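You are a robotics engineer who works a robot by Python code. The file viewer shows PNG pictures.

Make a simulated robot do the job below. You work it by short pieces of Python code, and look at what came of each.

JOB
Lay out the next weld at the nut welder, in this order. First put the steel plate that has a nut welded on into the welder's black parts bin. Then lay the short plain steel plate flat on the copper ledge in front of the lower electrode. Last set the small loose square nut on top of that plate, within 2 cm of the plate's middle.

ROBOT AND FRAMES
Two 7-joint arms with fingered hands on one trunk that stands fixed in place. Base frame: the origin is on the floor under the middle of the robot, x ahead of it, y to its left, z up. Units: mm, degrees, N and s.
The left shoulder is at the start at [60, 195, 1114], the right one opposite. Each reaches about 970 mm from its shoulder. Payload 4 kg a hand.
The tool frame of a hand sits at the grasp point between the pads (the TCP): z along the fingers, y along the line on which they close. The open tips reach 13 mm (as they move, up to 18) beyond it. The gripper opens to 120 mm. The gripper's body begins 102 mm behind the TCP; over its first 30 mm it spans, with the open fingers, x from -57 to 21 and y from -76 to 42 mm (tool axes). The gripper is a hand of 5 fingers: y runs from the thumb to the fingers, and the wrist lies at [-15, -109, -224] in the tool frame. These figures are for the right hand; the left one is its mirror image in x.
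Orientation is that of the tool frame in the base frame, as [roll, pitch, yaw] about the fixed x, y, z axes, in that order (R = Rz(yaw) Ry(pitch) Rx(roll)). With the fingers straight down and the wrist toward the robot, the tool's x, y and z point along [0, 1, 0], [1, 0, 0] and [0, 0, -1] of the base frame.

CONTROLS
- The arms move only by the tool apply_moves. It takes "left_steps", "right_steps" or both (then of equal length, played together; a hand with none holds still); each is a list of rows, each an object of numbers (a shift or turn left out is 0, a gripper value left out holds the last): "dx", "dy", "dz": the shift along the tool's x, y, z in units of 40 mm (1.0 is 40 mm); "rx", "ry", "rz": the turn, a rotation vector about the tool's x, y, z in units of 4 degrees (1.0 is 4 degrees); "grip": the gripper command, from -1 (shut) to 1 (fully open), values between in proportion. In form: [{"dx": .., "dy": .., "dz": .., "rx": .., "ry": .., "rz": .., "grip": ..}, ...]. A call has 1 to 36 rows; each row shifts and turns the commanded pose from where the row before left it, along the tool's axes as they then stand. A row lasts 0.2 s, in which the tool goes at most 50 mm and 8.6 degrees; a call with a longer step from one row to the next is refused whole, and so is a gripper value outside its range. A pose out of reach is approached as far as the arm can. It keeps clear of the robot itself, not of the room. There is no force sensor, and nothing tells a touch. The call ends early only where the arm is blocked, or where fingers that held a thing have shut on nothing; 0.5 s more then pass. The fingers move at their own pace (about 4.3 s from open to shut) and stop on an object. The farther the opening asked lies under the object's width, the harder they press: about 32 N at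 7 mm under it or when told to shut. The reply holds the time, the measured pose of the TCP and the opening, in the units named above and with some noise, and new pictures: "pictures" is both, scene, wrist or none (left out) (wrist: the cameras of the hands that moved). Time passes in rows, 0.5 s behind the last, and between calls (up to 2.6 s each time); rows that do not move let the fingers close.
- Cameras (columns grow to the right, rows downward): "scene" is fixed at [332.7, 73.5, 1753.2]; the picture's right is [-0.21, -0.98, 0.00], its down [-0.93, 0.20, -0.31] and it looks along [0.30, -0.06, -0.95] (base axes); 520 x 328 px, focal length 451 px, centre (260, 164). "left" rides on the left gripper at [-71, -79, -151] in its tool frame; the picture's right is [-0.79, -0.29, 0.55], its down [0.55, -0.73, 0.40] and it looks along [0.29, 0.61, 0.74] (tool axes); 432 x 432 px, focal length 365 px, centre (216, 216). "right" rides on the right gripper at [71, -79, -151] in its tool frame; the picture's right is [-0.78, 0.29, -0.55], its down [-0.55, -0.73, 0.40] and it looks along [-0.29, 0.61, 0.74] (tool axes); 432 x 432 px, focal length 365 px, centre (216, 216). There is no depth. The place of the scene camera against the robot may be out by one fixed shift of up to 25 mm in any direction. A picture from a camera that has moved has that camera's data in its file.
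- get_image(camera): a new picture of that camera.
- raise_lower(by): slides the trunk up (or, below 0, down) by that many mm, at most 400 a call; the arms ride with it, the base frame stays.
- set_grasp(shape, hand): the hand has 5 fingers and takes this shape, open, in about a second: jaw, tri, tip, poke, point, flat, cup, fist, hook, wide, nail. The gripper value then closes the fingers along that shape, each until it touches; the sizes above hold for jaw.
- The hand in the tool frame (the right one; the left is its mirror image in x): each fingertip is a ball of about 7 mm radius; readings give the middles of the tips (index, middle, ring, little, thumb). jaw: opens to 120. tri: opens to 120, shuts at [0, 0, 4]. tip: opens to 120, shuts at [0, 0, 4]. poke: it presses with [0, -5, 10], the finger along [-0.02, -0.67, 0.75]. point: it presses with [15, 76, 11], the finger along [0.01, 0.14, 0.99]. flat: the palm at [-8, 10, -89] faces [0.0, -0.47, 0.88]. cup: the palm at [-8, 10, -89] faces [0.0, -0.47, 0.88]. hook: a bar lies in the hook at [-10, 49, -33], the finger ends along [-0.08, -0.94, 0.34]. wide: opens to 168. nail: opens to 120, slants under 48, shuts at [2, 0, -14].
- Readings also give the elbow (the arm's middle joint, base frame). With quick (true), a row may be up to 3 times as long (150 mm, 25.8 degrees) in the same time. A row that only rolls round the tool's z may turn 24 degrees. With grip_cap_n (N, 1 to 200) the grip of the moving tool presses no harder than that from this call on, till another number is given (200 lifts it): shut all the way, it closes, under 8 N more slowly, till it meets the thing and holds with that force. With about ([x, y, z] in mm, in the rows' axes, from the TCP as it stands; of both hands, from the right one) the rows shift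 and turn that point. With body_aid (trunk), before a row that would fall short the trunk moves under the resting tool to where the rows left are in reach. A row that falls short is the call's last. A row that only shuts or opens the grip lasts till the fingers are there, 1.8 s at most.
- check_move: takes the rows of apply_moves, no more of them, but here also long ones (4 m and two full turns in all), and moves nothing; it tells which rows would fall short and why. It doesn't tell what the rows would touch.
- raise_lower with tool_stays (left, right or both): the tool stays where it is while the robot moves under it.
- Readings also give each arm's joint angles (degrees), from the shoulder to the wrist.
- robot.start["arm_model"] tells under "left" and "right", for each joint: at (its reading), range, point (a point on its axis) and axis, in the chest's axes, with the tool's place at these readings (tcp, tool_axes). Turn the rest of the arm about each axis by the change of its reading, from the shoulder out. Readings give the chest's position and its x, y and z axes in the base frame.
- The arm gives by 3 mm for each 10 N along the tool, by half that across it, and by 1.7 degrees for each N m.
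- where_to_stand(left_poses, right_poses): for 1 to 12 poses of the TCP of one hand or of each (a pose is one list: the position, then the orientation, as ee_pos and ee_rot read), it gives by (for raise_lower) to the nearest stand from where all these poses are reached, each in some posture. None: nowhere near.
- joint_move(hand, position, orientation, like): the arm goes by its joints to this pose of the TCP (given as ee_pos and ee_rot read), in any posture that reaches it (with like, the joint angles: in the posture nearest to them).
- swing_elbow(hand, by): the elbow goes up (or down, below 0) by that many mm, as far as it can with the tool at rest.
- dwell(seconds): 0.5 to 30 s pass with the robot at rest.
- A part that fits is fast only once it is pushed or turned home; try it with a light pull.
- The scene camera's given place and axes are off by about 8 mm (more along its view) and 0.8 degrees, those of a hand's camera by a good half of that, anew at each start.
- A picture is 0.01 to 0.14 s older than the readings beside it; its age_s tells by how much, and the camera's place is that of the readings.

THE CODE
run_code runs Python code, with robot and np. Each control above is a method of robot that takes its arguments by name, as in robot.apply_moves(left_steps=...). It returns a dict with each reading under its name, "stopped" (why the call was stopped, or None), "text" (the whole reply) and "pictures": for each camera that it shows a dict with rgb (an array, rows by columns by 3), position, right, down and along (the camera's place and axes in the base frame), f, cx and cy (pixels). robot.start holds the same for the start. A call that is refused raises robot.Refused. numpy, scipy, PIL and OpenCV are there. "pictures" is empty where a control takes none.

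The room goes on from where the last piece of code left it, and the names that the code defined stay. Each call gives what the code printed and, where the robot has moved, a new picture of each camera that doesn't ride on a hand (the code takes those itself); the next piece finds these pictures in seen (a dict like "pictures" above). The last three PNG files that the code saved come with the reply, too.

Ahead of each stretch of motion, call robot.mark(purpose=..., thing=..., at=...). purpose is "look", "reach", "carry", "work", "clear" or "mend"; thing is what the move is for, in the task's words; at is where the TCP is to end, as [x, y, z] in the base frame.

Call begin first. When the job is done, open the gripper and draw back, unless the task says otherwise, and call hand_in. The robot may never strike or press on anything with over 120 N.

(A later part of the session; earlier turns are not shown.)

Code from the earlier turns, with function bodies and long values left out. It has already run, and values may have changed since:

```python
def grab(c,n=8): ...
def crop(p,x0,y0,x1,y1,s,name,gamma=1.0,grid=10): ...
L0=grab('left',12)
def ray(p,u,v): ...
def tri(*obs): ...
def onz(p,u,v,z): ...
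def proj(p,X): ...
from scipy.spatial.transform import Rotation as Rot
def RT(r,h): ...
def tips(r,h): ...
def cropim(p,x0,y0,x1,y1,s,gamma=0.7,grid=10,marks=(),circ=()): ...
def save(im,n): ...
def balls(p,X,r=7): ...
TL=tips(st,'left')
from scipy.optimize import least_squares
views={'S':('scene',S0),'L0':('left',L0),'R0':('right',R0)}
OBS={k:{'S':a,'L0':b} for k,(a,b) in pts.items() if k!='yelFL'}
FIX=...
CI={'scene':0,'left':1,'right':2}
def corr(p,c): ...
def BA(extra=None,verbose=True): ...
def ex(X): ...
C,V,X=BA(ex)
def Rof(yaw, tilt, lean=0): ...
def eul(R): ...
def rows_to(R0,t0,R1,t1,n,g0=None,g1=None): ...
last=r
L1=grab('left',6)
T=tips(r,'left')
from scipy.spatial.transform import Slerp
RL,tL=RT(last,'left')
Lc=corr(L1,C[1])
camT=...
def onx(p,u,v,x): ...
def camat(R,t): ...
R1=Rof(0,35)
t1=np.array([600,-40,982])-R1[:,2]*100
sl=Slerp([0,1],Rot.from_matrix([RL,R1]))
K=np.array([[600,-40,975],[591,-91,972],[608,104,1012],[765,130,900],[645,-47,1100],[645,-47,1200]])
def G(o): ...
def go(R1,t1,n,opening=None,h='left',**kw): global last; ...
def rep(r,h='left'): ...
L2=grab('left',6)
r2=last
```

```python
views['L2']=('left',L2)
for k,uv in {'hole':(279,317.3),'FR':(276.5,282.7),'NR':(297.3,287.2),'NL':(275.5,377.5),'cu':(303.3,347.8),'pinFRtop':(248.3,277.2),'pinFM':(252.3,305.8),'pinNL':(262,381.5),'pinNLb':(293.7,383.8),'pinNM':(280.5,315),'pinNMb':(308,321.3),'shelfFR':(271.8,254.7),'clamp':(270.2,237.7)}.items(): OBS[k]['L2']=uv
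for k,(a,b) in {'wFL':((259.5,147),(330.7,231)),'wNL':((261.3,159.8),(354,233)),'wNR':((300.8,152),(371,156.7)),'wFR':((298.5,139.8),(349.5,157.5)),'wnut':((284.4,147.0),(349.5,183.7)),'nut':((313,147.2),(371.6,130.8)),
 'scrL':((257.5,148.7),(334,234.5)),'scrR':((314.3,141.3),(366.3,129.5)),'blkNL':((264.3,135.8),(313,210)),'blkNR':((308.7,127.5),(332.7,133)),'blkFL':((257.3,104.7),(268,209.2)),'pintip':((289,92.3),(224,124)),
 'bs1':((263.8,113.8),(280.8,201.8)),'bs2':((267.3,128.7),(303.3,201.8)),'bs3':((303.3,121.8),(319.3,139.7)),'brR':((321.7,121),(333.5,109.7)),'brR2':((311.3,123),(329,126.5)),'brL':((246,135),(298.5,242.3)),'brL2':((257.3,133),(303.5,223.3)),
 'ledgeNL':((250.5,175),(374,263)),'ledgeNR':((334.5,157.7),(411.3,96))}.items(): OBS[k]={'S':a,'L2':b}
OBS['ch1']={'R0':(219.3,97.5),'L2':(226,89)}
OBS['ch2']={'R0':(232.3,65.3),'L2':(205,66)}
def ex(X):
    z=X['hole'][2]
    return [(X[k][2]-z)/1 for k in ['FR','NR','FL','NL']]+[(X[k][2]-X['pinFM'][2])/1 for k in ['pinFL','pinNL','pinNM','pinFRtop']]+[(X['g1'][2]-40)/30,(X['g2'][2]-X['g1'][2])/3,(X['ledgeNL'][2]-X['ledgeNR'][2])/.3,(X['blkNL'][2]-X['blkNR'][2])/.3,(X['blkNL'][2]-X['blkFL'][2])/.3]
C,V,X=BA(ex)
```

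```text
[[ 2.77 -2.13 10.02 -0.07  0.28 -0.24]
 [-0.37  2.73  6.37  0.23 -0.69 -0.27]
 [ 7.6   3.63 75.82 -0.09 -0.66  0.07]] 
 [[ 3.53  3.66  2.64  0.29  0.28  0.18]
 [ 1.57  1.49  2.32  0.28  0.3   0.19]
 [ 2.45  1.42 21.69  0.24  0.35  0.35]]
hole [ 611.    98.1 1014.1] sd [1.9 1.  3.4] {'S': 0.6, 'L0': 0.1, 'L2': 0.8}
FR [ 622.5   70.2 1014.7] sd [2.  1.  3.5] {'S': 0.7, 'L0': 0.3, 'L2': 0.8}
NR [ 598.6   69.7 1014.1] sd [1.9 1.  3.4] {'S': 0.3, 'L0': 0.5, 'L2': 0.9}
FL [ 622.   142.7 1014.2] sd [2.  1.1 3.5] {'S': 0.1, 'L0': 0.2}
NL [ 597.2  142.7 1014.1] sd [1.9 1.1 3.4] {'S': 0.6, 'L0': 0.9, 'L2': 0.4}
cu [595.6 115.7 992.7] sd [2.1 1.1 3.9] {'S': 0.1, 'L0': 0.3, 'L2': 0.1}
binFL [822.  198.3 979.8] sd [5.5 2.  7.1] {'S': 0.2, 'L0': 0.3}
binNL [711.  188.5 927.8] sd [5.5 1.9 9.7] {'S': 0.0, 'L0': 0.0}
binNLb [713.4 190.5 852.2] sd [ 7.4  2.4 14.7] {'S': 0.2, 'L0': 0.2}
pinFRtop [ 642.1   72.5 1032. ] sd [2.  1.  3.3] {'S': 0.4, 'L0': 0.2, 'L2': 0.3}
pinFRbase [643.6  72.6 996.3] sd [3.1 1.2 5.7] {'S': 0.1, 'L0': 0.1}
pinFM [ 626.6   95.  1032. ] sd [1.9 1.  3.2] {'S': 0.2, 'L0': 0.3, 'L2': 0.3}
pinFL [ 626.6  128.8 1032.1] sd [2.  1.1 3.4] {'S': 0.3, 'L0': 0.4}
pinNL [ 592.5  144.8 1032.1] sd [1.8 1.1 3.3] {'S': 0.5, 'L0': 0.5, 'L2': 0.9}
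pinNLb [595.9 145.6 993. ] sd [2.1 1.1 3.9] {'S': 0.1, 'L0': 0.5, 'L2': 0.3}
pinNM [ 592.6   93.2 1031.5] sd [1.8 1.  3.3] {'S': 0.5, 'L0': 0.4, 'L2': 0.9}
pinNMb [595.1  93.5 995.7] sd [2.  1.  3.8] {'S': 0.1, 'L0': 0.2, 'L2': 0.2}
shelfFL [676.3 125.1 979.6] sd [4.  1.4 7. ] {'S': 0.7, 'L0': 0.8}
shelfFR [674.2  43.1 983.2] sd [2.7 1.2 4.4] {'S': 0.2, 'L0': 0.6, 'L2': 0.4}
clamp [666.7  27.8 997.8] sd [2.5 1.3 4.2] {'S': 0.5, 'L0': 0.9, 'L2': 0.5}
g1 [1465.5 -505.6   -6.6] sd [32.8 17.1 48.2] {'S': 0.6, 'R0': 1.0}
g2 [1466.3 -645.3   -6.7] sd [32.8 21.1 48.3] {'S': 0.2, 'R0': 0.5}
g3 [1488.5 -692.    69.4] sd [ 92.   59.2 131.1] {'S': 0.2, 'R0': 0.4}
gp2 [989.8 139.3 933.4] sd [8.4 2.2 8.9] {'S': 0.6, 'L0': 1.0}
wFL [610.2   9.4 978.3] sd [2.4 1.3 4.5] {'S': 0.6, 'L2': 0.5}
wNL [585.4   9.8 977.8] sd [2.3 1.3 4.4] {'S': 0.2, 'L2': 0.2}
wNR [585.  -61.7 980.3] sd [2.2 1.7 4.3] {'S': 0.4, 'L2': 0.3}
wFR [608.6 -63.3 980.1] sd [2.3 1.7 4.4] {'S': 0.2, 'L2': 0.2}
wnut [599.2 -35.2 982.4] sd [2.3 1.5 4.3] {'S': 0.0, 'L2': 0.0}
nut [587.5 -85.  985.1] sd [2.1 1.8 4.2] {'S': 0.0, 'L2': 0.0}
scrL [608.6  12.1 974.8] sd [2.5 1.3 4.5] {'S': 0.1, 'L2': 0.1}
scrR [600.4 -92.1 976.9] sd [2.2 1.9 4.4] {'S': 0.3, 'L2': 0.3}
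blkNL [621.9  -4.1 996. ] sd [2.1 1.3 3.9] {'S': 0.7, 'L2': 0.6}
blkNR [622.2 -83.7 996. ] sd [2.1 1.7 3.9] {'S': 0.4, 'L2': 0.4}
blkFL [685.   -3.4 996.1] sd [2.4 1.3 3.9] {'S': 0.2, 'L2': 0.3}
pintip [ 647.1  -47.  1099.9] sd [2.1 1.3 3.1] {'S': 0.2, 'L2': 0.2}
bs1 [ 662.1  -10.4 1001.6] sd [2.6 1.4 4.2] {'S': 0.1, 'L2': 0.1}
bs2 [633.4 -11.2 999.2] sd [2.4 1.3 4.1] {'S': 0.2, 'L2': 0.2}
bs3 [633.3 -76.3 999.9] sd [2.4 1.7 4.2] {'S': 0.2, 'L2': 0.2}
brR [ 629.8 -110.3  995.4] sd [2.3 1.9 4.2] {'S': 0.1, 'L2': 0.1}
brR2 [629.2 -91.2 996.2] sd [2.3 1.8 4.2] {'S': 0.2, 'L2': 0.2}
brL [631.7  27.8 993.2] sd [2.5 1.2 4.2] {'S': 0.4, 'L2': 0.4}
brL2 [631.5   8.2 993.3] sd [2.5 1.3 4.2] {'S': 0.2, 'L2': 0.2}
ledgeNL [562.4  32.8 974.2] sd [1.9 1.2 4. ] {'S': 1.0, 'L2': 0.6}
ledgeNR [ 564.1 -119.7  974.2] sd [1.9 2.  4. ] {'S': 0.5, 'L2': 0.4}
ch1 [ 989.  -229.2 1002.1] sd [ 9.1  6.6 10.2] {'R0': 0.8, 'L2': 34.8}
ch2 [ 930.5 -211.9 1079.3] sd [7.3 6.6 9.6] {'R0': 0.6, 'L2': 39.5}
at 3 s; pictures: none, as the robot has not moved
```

```python
OBS.pop('ch2');OBS['ch1']['L2']=(212.2,136.5)
C,V,X=BA(ex)
```

```text
[[ 1.08 -3.57 11.22 -0.2   0.49 -0.2 ]
 [-0.02  1.85  9.8   0.09 -0.25 -0.05]
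 [ 1.25  3.47  3.99 -0.13 -0.26  0.15]] 
 [[3.05 3.25 2.21 0.26 0.24 0.17]
 [1.27 1.36 1.85 0.24 0.24 0.17]
 [1.44 1.44 4.64 0.23 0.26 0.36]]
hole [ 612.1   97.1 1009.2] sd [1.7 0.8 2.5] {'S': 0.6, 'L0': 0.2, 'L2': 0.9}
FR [ 623.6   68.9 1009.7] sd [1.8 0.9 2.6] {'S': 0.6, 'L0': 0.3, 'L2': 0.6}
NR [ 599.7   68.5 1009.2] sd [1.7 0.9 2.5] {'S': 0.3, 'L0': 0.5, 'L2': 0.9}
FL [ 623.3  141.8 1009.3] sd [1.8 0.9 2.6] {'S': 0.1, 'L0': 0.2}
NL [ 598.5  141.8 1009.3] sd [1.7 0.9 2.5] {'S': 0.5, 'L0': 0.9, 'L2': 0.3}
cu [596.6 114.8 987.9] sd [1.9 0.8 3. ] {'S': 0.0, 'L0': 0.2, 'L2': 0.2}
binFL [825.1 197.2 972.5] sd [5.1 1.7 6.4] {'S': 0.3, 'L0': 0.5}
binNL [713.2 187.5 920.5] sd [5.3 1.7 9.2] {'S': 0.0, 'L0': 0.0}
binNLb [716.2 189.6 842.5] sd [ 7.1  2.2 14.1] {'S': 0.1, 'L0': 0.2}
pinFRtop [ 643.4   71.2 1027. ] sd [1.8 0.9 2.4] {'S': 0.3, 'L0': 0.2, 'L2': 0.1}
pinFRbase [645.   71.2 990.7] sd [2.9 1.1 5.2] {'S': 0.1, 'L0': 0.1}
pinFM [ 627.9   93.8 1027.1] sd [1.7 0.8 2.3] {'S': 0.2, 'L0': 0.3, 'L2': 0.2}
pinFL [ 627.9  127.8 1027.3] sd [1.8 0.9 2.5] {'S': 0.4, 'L0': 0.4}
pinNL [ 593.8  144.  1027.5] sd [1.6 0.8 2.4] {'S': 0.4, 'L0': 0.4, 'L2': 0.7}
pinNLb [596.8 144.7 988.6] sd [1.9 0.9 3.1] {'S': 0.1, 'L0': 0.4, 'L2': 0.3}
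pinNM [ 593.9   92.1 1026.8] sd [1.6 0.8 2.4] {'S': 0.4, 'L0': 0.4, 'L2': 0.8}
pinNMb [596.1  92.5 990.9] sd [1.9 0.8 3. ] {'S': 0.1, 'L0': 0.2, 'L2': 0.2}
shelfFL [678.1 123.9 973.4] sd [3.8 1.2 6.5] {'S': 0.6, 'L0': 0.7}
shelfFR [676.   41.4 976.6] sd [2.4 1.1 3.3] {'S': 0.3, 'L0': 0.5, 'L2': 0.2}
clamp [668.5  26.  991.4] sd [2.3 1.1 3.1] {'S': 0.5, 'L0': 0.7, 'L2': 0.4}
g1 [1442.9 -499.9   19.3] sd [22.6 12.  33.1] {'S': 0.2, 'R0': 0.3}
g2 [1443.5 -639.4   19.2] sd [22.7 14.8 33.2] {'S': 0.3, 'R0': 0.7}
g3 [1494.5 -704.6   53.4] sd [ 84.7  55.2 121.4] {'S': 0.1, 'R0': 0.1}
gp2 [994.8 137.4 924. ] sd [7.6 1.9 7.7] {'S': 0.4, 'L0': 0.6}
wFL [611.8   7.8 971.6] sd [2.3 1.2 3.5] {'S': 0.7, 'L2': 0.6}
wNL [586.8   8.2 971.3] sd [2.2 1.1 3.6] {'S': 0.2, 'L2': 0.1}
wNR [586.6 -64.  973.1] sd [2.  1.5 3.4] {'S': 0.4, 'L2': 0.3}
wFR [610.4 -65.8 972.6] sd [2.1 1.5 3.4] {'S': 0.2, 'L2': 0.2}
wnut [600.9 -37.3 975.4] sd [2.1 1.3 3.4] {'S': 0.0, 'L2': 0.0}
nut [589.1 -87.5 977.7] sd [1.9 1.6 3.2] {'S': 0.0, 'L2': 0.0}
scrL [610.2  10.5 968. ] sd [2.3 1.1 3.6] {'S': 0.0, 'L2': 0.0}
scrR [602.2 -94.9 969.1] sd [2.1 1.7 3.4] {'S': 0.3, 'L2': 0.3}
blkNL [624.   -6.  988.9] sd [1.8 1.1 2.7] {'S': 0.7, 'L2': 0.6}
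blkNR [623.9 -86.2 988.8] sd [1.9 1.4 2.7] {'S': 0.4, 'L2': 0.4}
blkFL [687.2  -5.4 988.9] sd [2.1 1.1 2.7] {'S': 0.2, 'L2': 0.3}
pintip [ 649.1  -49.1 1094.2] sd [1.9 1.2 2.2] {'S': 0.3, 'L2': 0.3}
bs1 [664.3 -12.4 994.5] sd [2.3 1.2 3.2] {'S': 0.0, 'L2': 0.0}
bs2 [635.2 -13.1 992.4] sd [2.2 1.2 3.1] {'S': 0.2, 'L2': 0.2}
bs3 [635.4 -78.9 992.5] sd [2.1 1.5 3.1] {'S': 0.2, 'L2': 0.2}
brR [ 631.8 -113.3  987.6] sd [2.1 1.6 3.1] {'S': 0.1, 'L2': 0.1}
brR2 [631.2 -94.  988.6] sd [2.1 1.6 3.1] {'S': 0.2, 'L2': 0.2}
brL [633.4  26.2 986.8] sd [2.3 1.1 3.3] {'S': 0.3, 'L2': 0.3}
brL2 [633.3   6.5 986.7] sd [2.3 1.1 3.2] {'S': 0.2, 'L2': 0.2}
ledgeNL [564.1  31.5 967.2] sd [1.7 1.1 3. ] {'S': 0.9, 'L2': 0.6}
ledgeNR [ 565.1 -122.4  967.2] sd [1.7 1.7 3. ] {'S': 0.4, 'L2': 0.4}
ch1 [1250.9 -249.1  832.3] sd [16.4  5.6 11.6] {'R0': 1.5, 'L2': 17.4}
at 3 s; pictures: none, as the robot has not moved
```

```python
OBS.pop('ch1')
R1=Rof(0,35);t1=np.array([600,-37,982])-R1[:,2]*75
go(R1,t1,7,opening=30)
L3=grab('left',8);r3=last
views['L3']=('left',L3)
L3c=corr(L3,C[1])
mk=[proj(L3c,X[k]) for k in ['wFL','wNL','wNR','wFR','wnut','nut','scrL','scrR','blkNL','blkNR','pintip','ledgeNL','ledgeNR']]
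save(cropim(L3,0,0,432,432,3,grid=20,gamma=.8,marks=mk,circ=balls(L3c,tips(last,'left')[[0,4]])),'a.png')
save(cropim(L3,230,190,400,432,6,gamma=.7),'b.png')
```

```text
5.6 stopped None [558.2, -37.4, 1041.5] [180.0, -35.1, 0.2] open 30.0 
 tips [[561.0, -59.8, 1037.2], [559.9, -14.3, 1039.5]] tool [[-0.2, 22.4, 5.1], [0.3, -23.1, 2.7]] 
 q [17.5, 24.6, 39.0, 129.5, -130.7, 3.5, 37.0] elbow [232.9, 327.4, 1393.7] chest [2.2, -0.9, 1114.4]
at 6 s; pictures: scene, a.png, b.png
```

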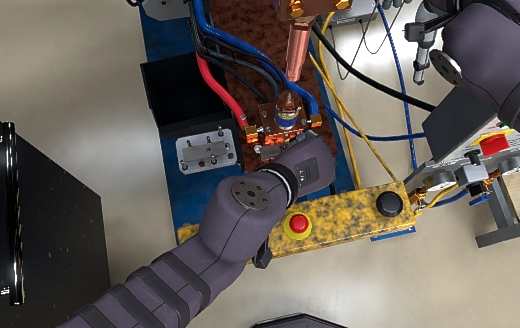

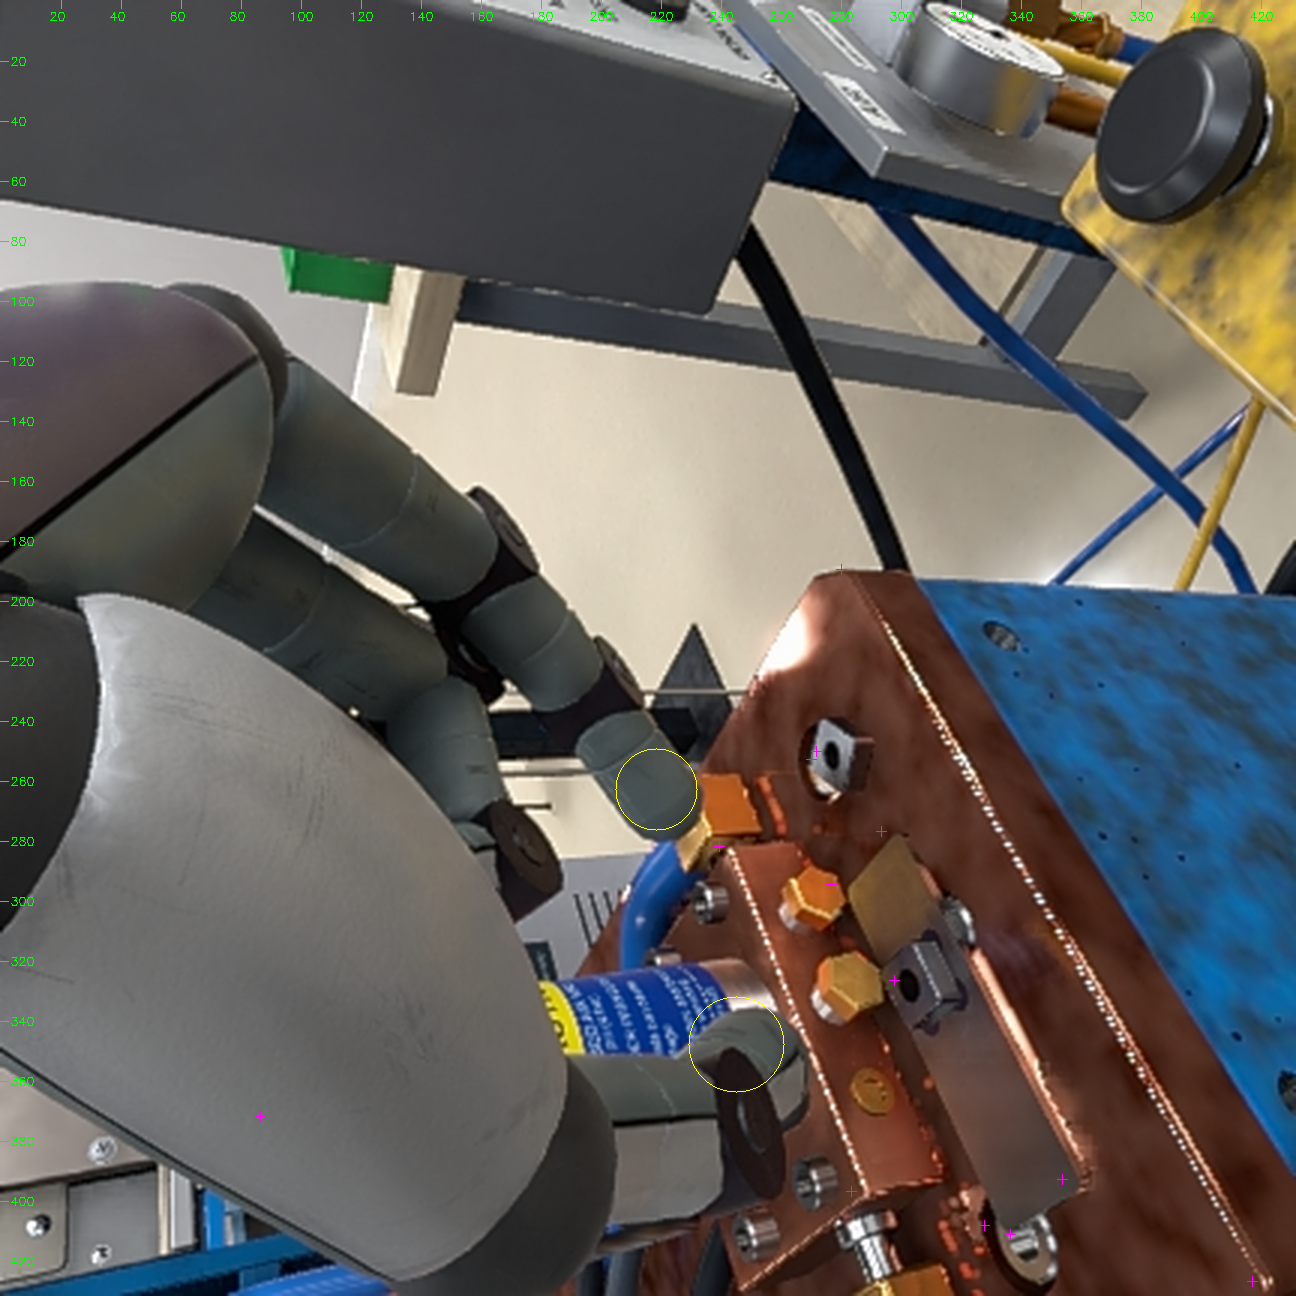

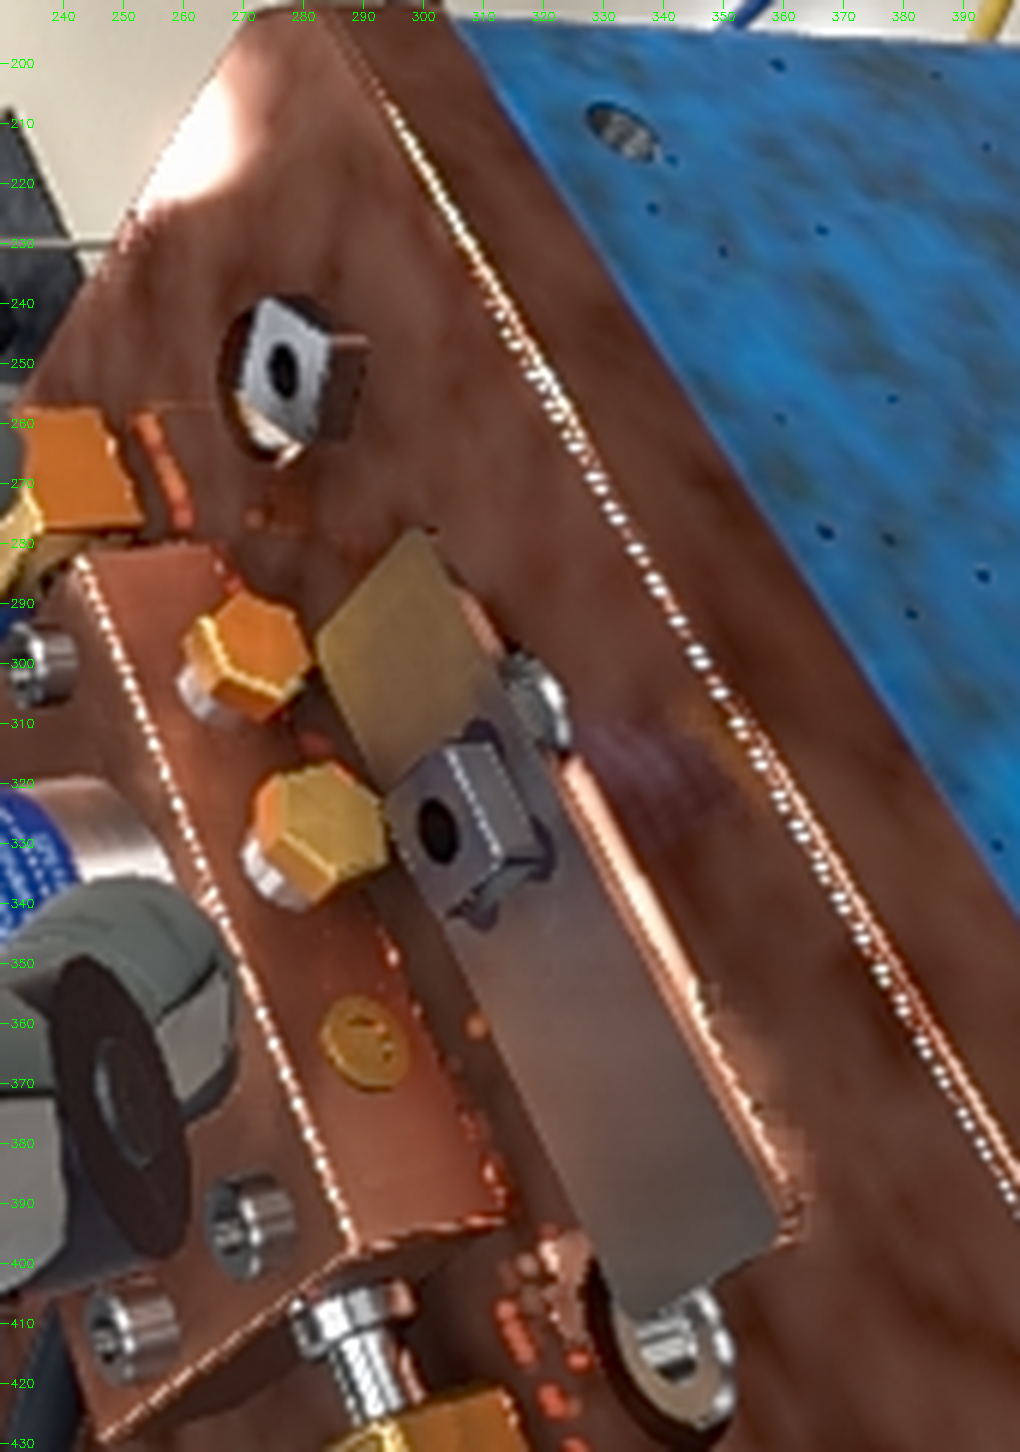

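```python
for k,uv in {'wFL':(334,410.5),'wNL':(359.5,395),'wNR':(298.3,277.7),'wFR':(282,295.5),'wnut':(302.3,328),'nut':(276.7,251.3),'blkNL':(288.3,398),'blkNR':(242.3,282.3),'blkFL':(246.5,429.5),'bs1':(248.3,412.3),'bs2':(267.7,394.5),'bs3':(233.5,300.3),'ledgeNL':(423,428),'ledgeNR':(284.3,190.7)}.items(): OBS[k]['L3']=uv
OBS['plug1']={'L2':(339,174.8),'L3':(284.7,327.3)}
OBS['plug2']={'L2':(344.5,154.5),'L3':(273,296.7)}
OBS['plug0']={'L2':(324.7,195.2),'L3':(290.3,363.2)}
OBS['bl1']={'L2':(424.3,131.8),'L3':(333.2,211.3)}
OBS['bl2']={'L2':(420,229.5),'L3':(412,345.3)}
OBS.pop('bl2')
FIX=[(v,Xf,uv,s*(1 if v=='S' else 2.5)) for v,Xf,uv,s in FIX]
C,V,X=BA(ex)
```

```text
[[ 0.27  0.36 13.31  0.15  0.55 -0.12]
 [-1.44  1.93 13.31  0.12  0.13 -0.01]
 [ 0.07  1.9   0.2   0.1  -0.01  0.02]] 
 [[2.87 3.14 2.23 0.24 0.23 0.17]
 [1.57 1.28 2.03 0.22 0.2  0.18]
 [1.93 2.21 3.46 0.21 0.24 0.34]]
hole [ 614.1   96.8 1006.5] sd [1.7 1.  2.8] {'S': 0.5, 'L0': 0.2, 'L2': 0.9}
FR [ 625.6   68.6 1006.9] sd [1.8 1.  2.9] {'S': 0.6, 'L0': 0.3, 'L2': 0.6}
NR [ 601.6   68.3 1006.5] sd [1.7 1.  2.9] {'S': 0.2, 'L0': 0.6, 'L2': 0.9}
FL [ 625.3  141.6 1006.5] sd [1.7 1.  3. ] {'S': 0.1, 'L0': 0.1}
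NL [ 600.5  141.6 1006.7] sd [1.6 1.  2.9] {'S': 0.4, 'L0': 0.8, 'L2': 0.2}
cu [598.5 114.6 985.3] sd [1.9 0.9 3.4] {'S': 0.1, 'L0': 0.1, 'L2': 0.2}
binFL [830.9 197.1 965.6] sd [5.1 1.8 6.6] {'S': 0.5, 'L0': 0.7}
binNL [718.6 187.6 912.1] sd [5.3 1.7 9.4] {'S': 0.2, 'L0': 0.2}
binNLb [724.2 189.9 828.5] sd [ 7.3  2.2 14.6] {'S': 0.1, 'L0': 0.1}
pinFRtop [ 645.3   70.9 1024.2] sd [1.8 1.  2.8] {'S': 0.4, 'L0': 0.3, 'L2': 0.1}
pinFRbase [647.5  70.7 987.1] sd [2.9 1.2 5.4] {'S': 0.2, 'L0': 0.2}
pinFM [ 629.9   93.5 1024.5] sd [1.7 0.9 2.7] {'S': 0.2, 'L0': 0.4, 'L2': 0.1}
pinFL [ 629.9  127.7 1024.6] sd [1.7 1.  2.9] {'S': 0.4, 'L0': 0.4}
pinNL [ 595.8  143.9 1024.9] sd [1.6 0.9 2.8] {'S': 0.5, 'L0': 0.2, 'L2': 0.6}
pinNLb [598.6 144.5 986.1] sd [1.9 1.  3.4] {'S': 0.2, 'L0': 0.3, 'L2': 0.3}
pinNM [ 595.8   92.  1024.2] sd [1.6 0.9 2.8] {'S': 0.5, 'L0': 0.3, 'L2': 0.6}
pinNMb [598.   92.3 988.1] sd [1.9 0.9 3.3] {'S': 0.1, 'L0': 0.2, 'L2': 0.2}
shelfFL [681.6 123.4 968.2] sd [3.8 1.2 6.7] {'S': 0.5, 'L0': 0.6}
shelfFR [678.7  40.6 972.4] sd [2.5 1.2 3.6] {'S': 0.4, 'L0': 0.6, 'L2': 0.2}
clamp [671.1  25.3 987.5] sd [2.3 1.2 3.4] {'S': 0.4, 'L0': 0.6, 'L2': 0.4}
g1 [1440.7 -498.1   37.9] sd [20.  10.9 29. ] {'S': 0.0, 'R0': 0.1}
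g2 [1441.3 -636.7   37.9] sd [20.2 13.4 29.1] {'S': 0.1, 'R0': 0.3}
g3 [1439.7 -667.5  146.2] sd [ 73.7  48.1 104.5] {'S': 0.0, 'R0': 0.1}
gp2 [1004.7  136.4  914.8] sd [7.2 1.9 7.4] {'S': 0.1, 'L0': 0.2}
wFL [615.    7.5 966.3] sd [1.9 1.1 2.8] {'S': 1.0, 'L2': 0.4, 'L3': 0.3}
wNL [589.4   7.7 967. ] sd [1.8 1.  2.9] {'S': 0.1, 'L2': 0.2, 'L3': 0.1}
wNR [589.4 -65.4 967.9] sd [1.8 1.4 2.9] {'S': 0.3, 'L2': 0.5, 'L3': 0.2}
wFR [613.8 -67.2 966.5] sd [1.9 1.4 2.9] {'S': 0.3, 'L2': 0.5, 'L3': 0.2}
wnut [603.5 -38.1 970.9] sd [1.8 1.3 2.8] {'S': 0.1, 'L2': 0.1, 'L3': 0.1}
nut [592.  -89.1 972.1] sd [1.8 1.5 2.8] {'S': 0.2, 'L2': 0.5, 'L3': 0.2}
scrL [612.9   9.9 963.7] sd [2.3 1.2 3.8] {'S': 0.0, 'L2': 0.0}
scrR [604.6 -96.2 964.7] sd [2.1 1.8 3.6] {'S': 0.4, 'L2': 0.4}
blkNL [626.5  -6.7 984.6] sd [1.7 1.1 2.6] {'S': 0.7, 'L2': 0.4, 'L3': 0.2}
blkNR [626.4 -87.6 984.6] sd [1.7 1.4 2.6] {'S': 0.2, 'L2': 0.6, 'L3': 0.3}
blkFL [690.2  -6.7 984.6] sd [1.9 1.1 2.6] {'S': 0.3, 'L2': 0.4, 'L3': 0.4}
pintip [ 650.8  -49.5 1091.4] sd [1.9 1.2 2.5] {'S': 0.2, 'L2': 0.2}
bs1 [666.2 -12.7 991.7] sd [2.  1.1 2.7] {'S': 0.3, 'L2': 0.5, 'L3': 0.3}
bs2 [636.4 -13.5 990.8] sd [1.9 1.1 2.7] {'S': 0.3, 'L2': 0.8, 'L3': 0.3}
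bs3 [636.6 -79.5 990.5] sd [1.9 1.4 2.7] {'S': 0.2, 'L2': 0.9, 'L3': 0.4}
brR [ 634.4 -114.6  983.2] sd [2.1 1.7 3.3] {'S': 0.0, 'L2': 0.0}
brR2 [633.7 -95.2 984.3] sd [2.2 1.7 3.3] {'S': 0.3, 'L2': 0.3}
brL [636.   25.7 982.9] sd [2.3 1.2 3.5] {'S': 0.3, 'L2': 0.3}
brL2 [635.9   5.8 982.7] sd [2.3 1.2 3.5] {'S': 0.3, 'L2': 0.3}
ledgeNL [567.3  30.7 962.1] sd [1.5 1.  2.7] {'S': 1.1, 'L2': 0.3, 'L3': 0.2}
ledgeNR [ 567.5 -124.   962.1] sd [1.6 1.6 2.7] {'S': 0.3, 'L2': 0.2, 'L3': 0.3}
plug1 [614.8 -45.2 974.6] sd [3.3 1.8 3.6] {'L2': 1.1, 'L3': 0.5}
plug2 [617.  -68.7 971.5] sd [3.3 2.1 3.7] {'L2': 0.1, 'L3': 0.1}
plug0 [628.3 -26.5 971.9] sd [3.3 1.5 3.5] {'L2': 0.2, 'L3': 0.1}
bl1 [ 570.9 -107.6  924.2] sd [3.7 3.7 5.7] {'L2': 0.2, 'L3': 0.2}
at 6 s; pictures: none, as the robot has not moved
```

```python
import inspect
SIG=np.array([[13,13,18,.6,.6,.6],[3,3,10,.4,.4,.4],[3,3,10,.4,.4,.4]])
def BA(extra=None,verbose=True,show=None,freef=False):
    names=[k for k in OBS if len(OBS[k])>1]
    X0=[tri(*[(corr(views[v][1],C[CI[views[v][0]]]),*uv) for v,uv in OBS[k].items()])[0] for k in names]
    vn=list(views);nv=len(vn)
    def unpack(x):
        Cc=x[:18].reshape(3,6);D=x[21:21+6*nv].reshape(nv,6);X=x[21+6*nv:].reshape(-1,3)
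        V={v:corr(views[v][1],Cc[CI[views[v][0]]]+(D[i] if views[v][0]!='scene' else 0)) for i,v in enumerate(vn)}
        for v in vn: V[v]['f']=V[v]['f']*(1+x[18+CI[views[v][0]]]/100)
        return Cc,D,V,dict(zip(names,X))
    def f(x):
        Cc,D,V,X=unpack(x)
        r=[(Cc/SIG).ravel(),x[18:21]/(2 if freef else .01),(D/np.array([.3,.3,.3,.06,.06,.06])).ravel()]
        for k in names:
            for v,uv in OBS[k].items(): r.append((proj(V[v],X[k])-uv)/(0.5 if v[0]=='S' else 0.6))
        for v,Xf,uv,s in FIX: r.append((proj(V[v],Xf)-uv)/s)
        if extra: r.append(np.array(extra(X)))
        return np.concatenate(r)
    s=least_squares(f,np.concatenate([C.ravel(),np.zeros(3+6*nv),np.ravel(X0)]),loss='soft_l1',f_scale=1.5)
    Cc,D,V,X=unpack(s.x)
    sd=np.sqrt(np.diag(np.linalg.inv(s.jac.T@s.jac)))
    with np.printoptions(precision=2): print(Cc,'\n',sd[:18].reshape(3,6),'f%',s.x[18:21],sd[18:21],'cost',s.cost)
    for i,k in enumerate(names):
        if show is None or k in show: print(k,X[k],'sd',sd[21+6*nv+3*i:][:3],{v:round(float(np.linalg.norm(proj(V[v],X[k])-uv)),1) for v,uv in OBS[k].items()})
    return Cc,V,X
sh=['hole','wnut','nut','wNL','wNR','ledgeNL','blkNL','blkNR']
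BA(ex,show=sh,freef=True)
C,V,X=BA(ex,show=sh)
L1c=corr(L1,C[1]);L3c=corr(L3,C[1])
save(np.hstack([cropim(L3,180,210,290,400,6,gamma=.6,circ=balls(L3c,tips(r3,'left')[[0,4]],7.25)),cropim(L2,180,210,290,400,6,circ=balls(corr(L2,C[1]),tips(r2,'left')[[0,4]],7.25))]),'a.png')
save(np.hstack([cropim(L0,120,150,230,250,6,circ=balls(V['L0'],TL,7.25)),cropim(L1,120,150,230,250,6,circ=balls(L1c,T[[0]],7.25))]),'b.png')
```

```text
[[-0.48  1.35  7.66  0.25  0.64 -0.14]
 [-0.77  2.41 15.62  0.19  0.24 -0.1 ]
 [ 0.26  2.33  0.97  0.09 -0.07  0.01]] 
 [[2.94 3.33 8.01 0.25 0.23 0.16]
 [1.69 1.4  2.69 0.24 0.24 0.18]
 [2.21 2.4  9.37 0.23 0.3  0.39]] f% [ 0.99 -0.05  0.48] [1.14 0.68 1.57] cost 31.043665487322915
hole [ 615.    96.1 1004.4] sd [1.7 1.  2.9] {'S': 0.6, 'L0': 0.3, 'L2': 0.8}
wNL [590.3   6.9 965.1] sd [1.8 1.1 2.9] {'S': 0.1, 'L2': 0.1, 'L3': 0.0}
wNR [590.5 -66.2 965.9] sd [1.9 1.5 3. ] {'S': 0.3, 'L2': 0.5, 'L3': 0.2}
wnut [604.5 -38.9 968.9] sd [1.9 1.3 2.9] {'S': 0.1, 'L2': 0.1, 'L3': 0.1}
nut [593.2 -89.9 970.1] sd [1.8 1.6 2.9] {'S': 0.2, 'L2': 0.5, 'L3': 0.2}
blkNL [627.6  -7.6 982.5] sd [1.7 1.1 2.7] {'S': 0.7, 'L2': 0.3, 'L3': 0.2}
blkNR [627.6 -88.4 982.5] sd [1.8 1.4 2.7] {'S': 0.2, 'L2': 0.5, 'L3': 0.3}
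ledgeNL [568.3  29.8 960.2] sd [1.5 1.1 2.8] {'S': 1.1, 'L2': 0.1, 'L3': 0.2}
[[-0.65  0.75 14.4   0.21  0.64 -0.13]
 [-1.08  2.46 14.73  0.19  0.2  -0.09]
 [ 0.09  2.37  1.83  0.12  0.07  0.  ]] 
 [[2.9  3.25 2.19 0.25 0.23 0.16]
 [1.61 1.33 2.06 0.23 0.21 0.18]
 [2.2  2.42 9.22 0.22 0.26 0.39]] f% [ 0. -0.  0.] [0.01 0.01 0.01] cost 31.48022350015067
hole [ 614.9   96.4 1005. ] sd [1.7 0.9 2.8] {'S': 0.6, 'L0': 0.3, 'L2': 0.8}
wNL [590.    7.2 965.8] sd [1.8 1.  2.8] {'S': 0.1, 'L2': 0.2, 'L3': 0.1}
wNR [590.2 -65.9 966.6] sd [1.8 1.4 2.9] {'S': 0.4, 'L2': 0.5, 'L3': 0.2}
wnut [604.2 -38.6 969.7] sd [1.8 1.3 2.8] {'S': 0.1, 'L2': 0.1, 'L3': 0.1}
nut [592.9 -89.7 970.8] sd [1.8 1.5 2.8] {'S': 0.2, 'L2': 0.5, 'L3': 0.2}
blkNL [627.3  -7.3 983.2] sd [1.7 1.1 2.6] {'S': 0.7, 'L2': 0.4, 'L3': 0.2}
blkNR [627.3 -88.2 983.2] sd [1.8 1.4 2.6] {'S': 0.2, 'L2': 0.6, 'L3': 0.3}
ledgeNL [568.   30.1 960.9] sd [1.5 1.  2.7] {'S': 1.1, 'L2': 0.1, 'L3': 0.2}
at 6 s; pictures: a.png, b.png
```

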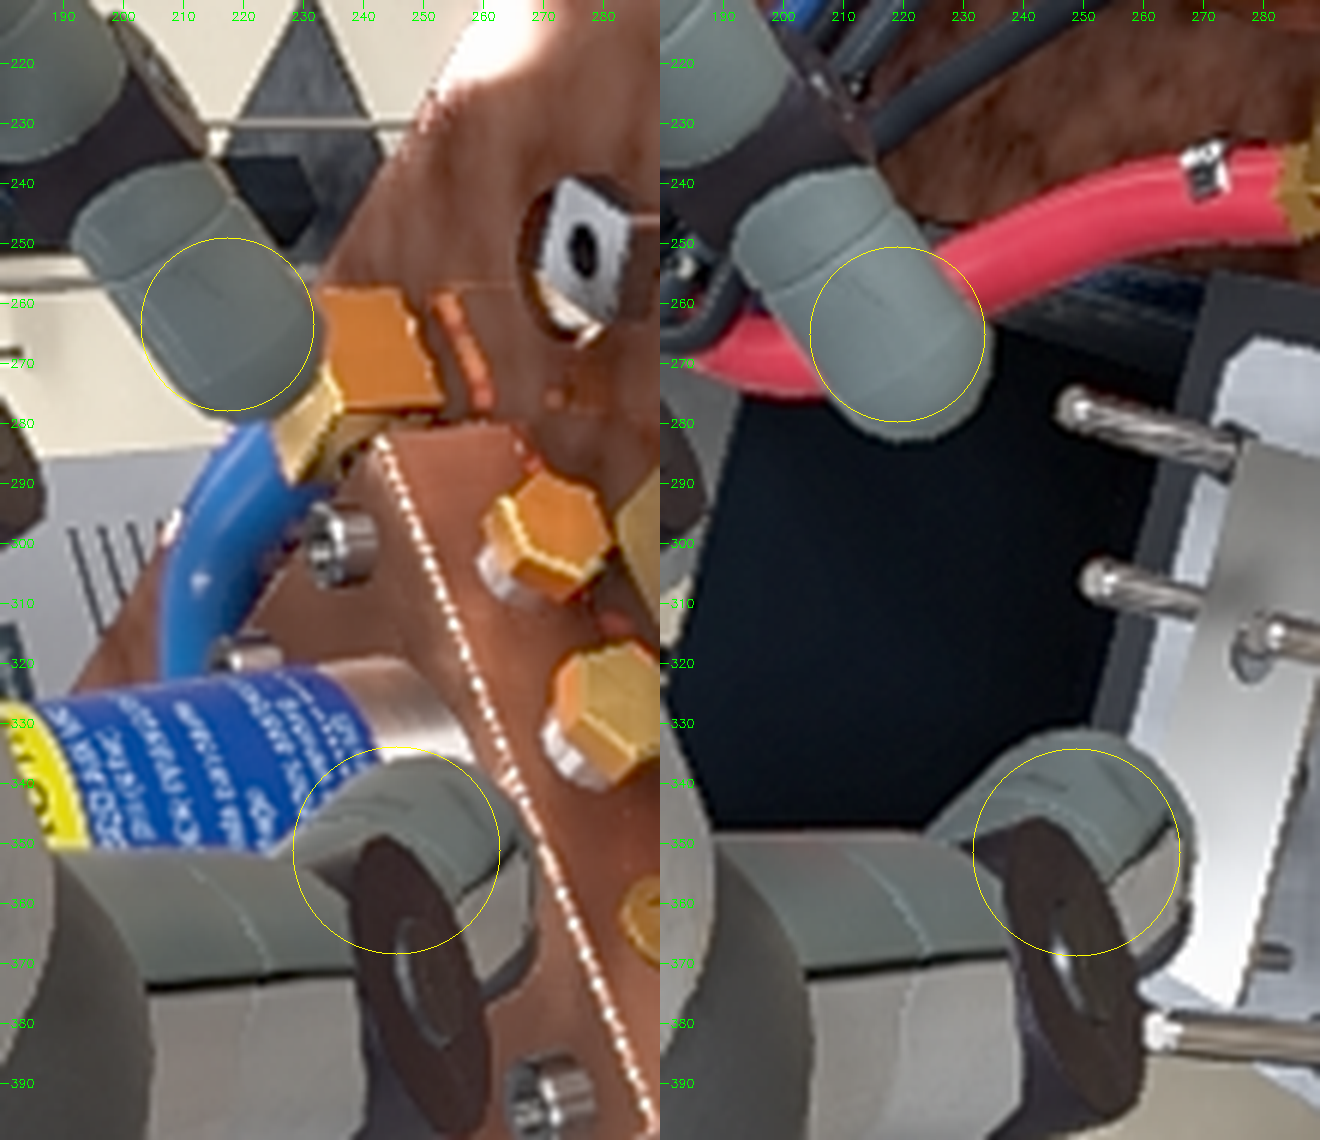

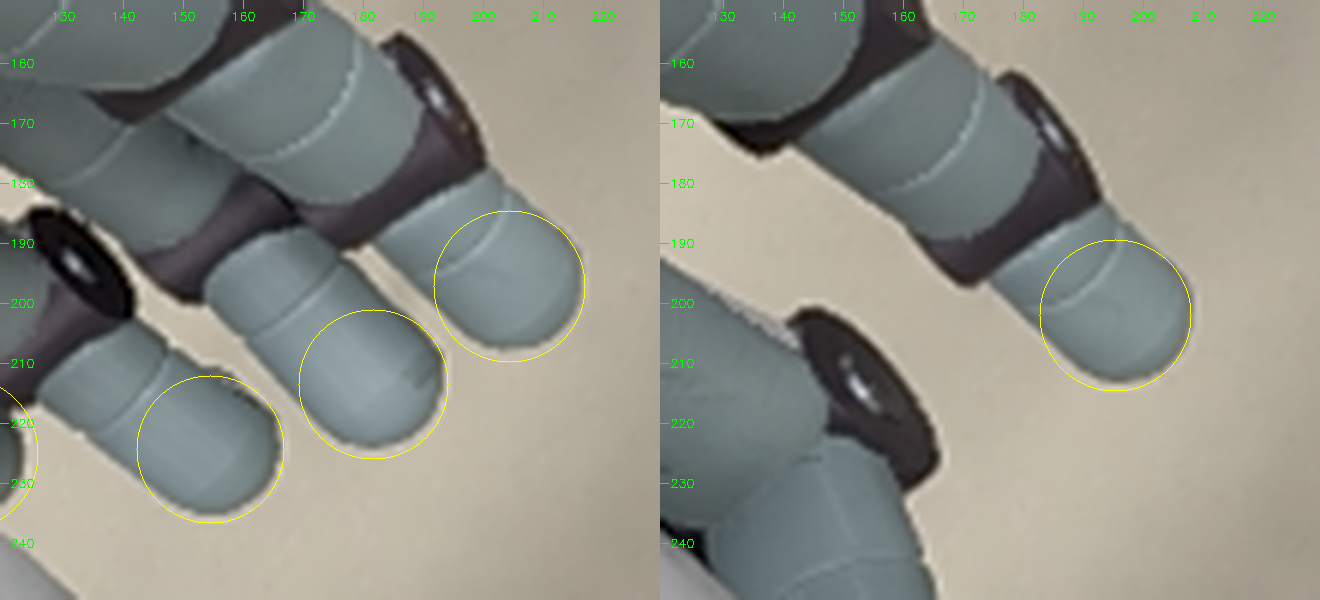

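```python
print('block foot',onx(V['L3'],314,393,627.3))
tg=np.array([601.3,-38.6,975.5])
robot.mark(purpose='reach',thing='steel plate with the nut welded on',at=tg.tolist())
go(R1,tg-R1[:,2]*20,4,opening=27)
L4=grab('left',8);r4=last;views['L4']=('left',L4)
L4c=corr(L4,C[1])
KK=['wFL','wNL','wNR','wFR','wnut','nut','blkNL','blkNR','ledgeNR','plug0','bl1','bs2']
print({k:proj(L4c,X[k]) for k in KK})
save(cropim(L4,0,0,432,432,3,grid=20,gamma=.8,marks=[proj(L4c,X[k]) for k in KK],circ=balls(L4c,tips(last,'left')[[0,4]])),'a.png')
save(cropim(L4,170,150,370,432,5,gamma=.7),'b.png')
```

```text
block foot [627.3  -6.5 964.1]
7.7 stopped None [588.9, -38.5, 992.5] [179.9, -35.0, -0.4] open 24.8 
 tips [[591.1, -58.6, 988.9], [591.5, -17.3, 988.6]] tool [[-0.1, 20.1, 4.3], [-0.2, -21.2, 4.6]] 
 q [19.3, 35.2, 37.7, 124.4, -141.1, 6.5, 39.6] elbow [281.1, 341.3, 1346.7] chest [2.0, -1.1, 1114.7]
{'wFL': array([289.6, 416.7]), 'wNL': array([317.3, 397. ]), 'wNR': array([252. , 254.2]), 'wFR': array([236.2, 277.7]), 'wnut': array([254.9, 314.6]), 'nut': array([229. , 224.2]), 'blkNL': array([234.8, 401.3]), 'blkNR': array([192. , 263.6]), 'ledgeNR': array([239.9, 153.2]), 'plug0': array([242.5, 358.5]), 'bl1': array([299.9, 179.4]), 'bs2': array([212.1, 397. ])}
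at 8 s; pictures: scene, a.png, b.png
```

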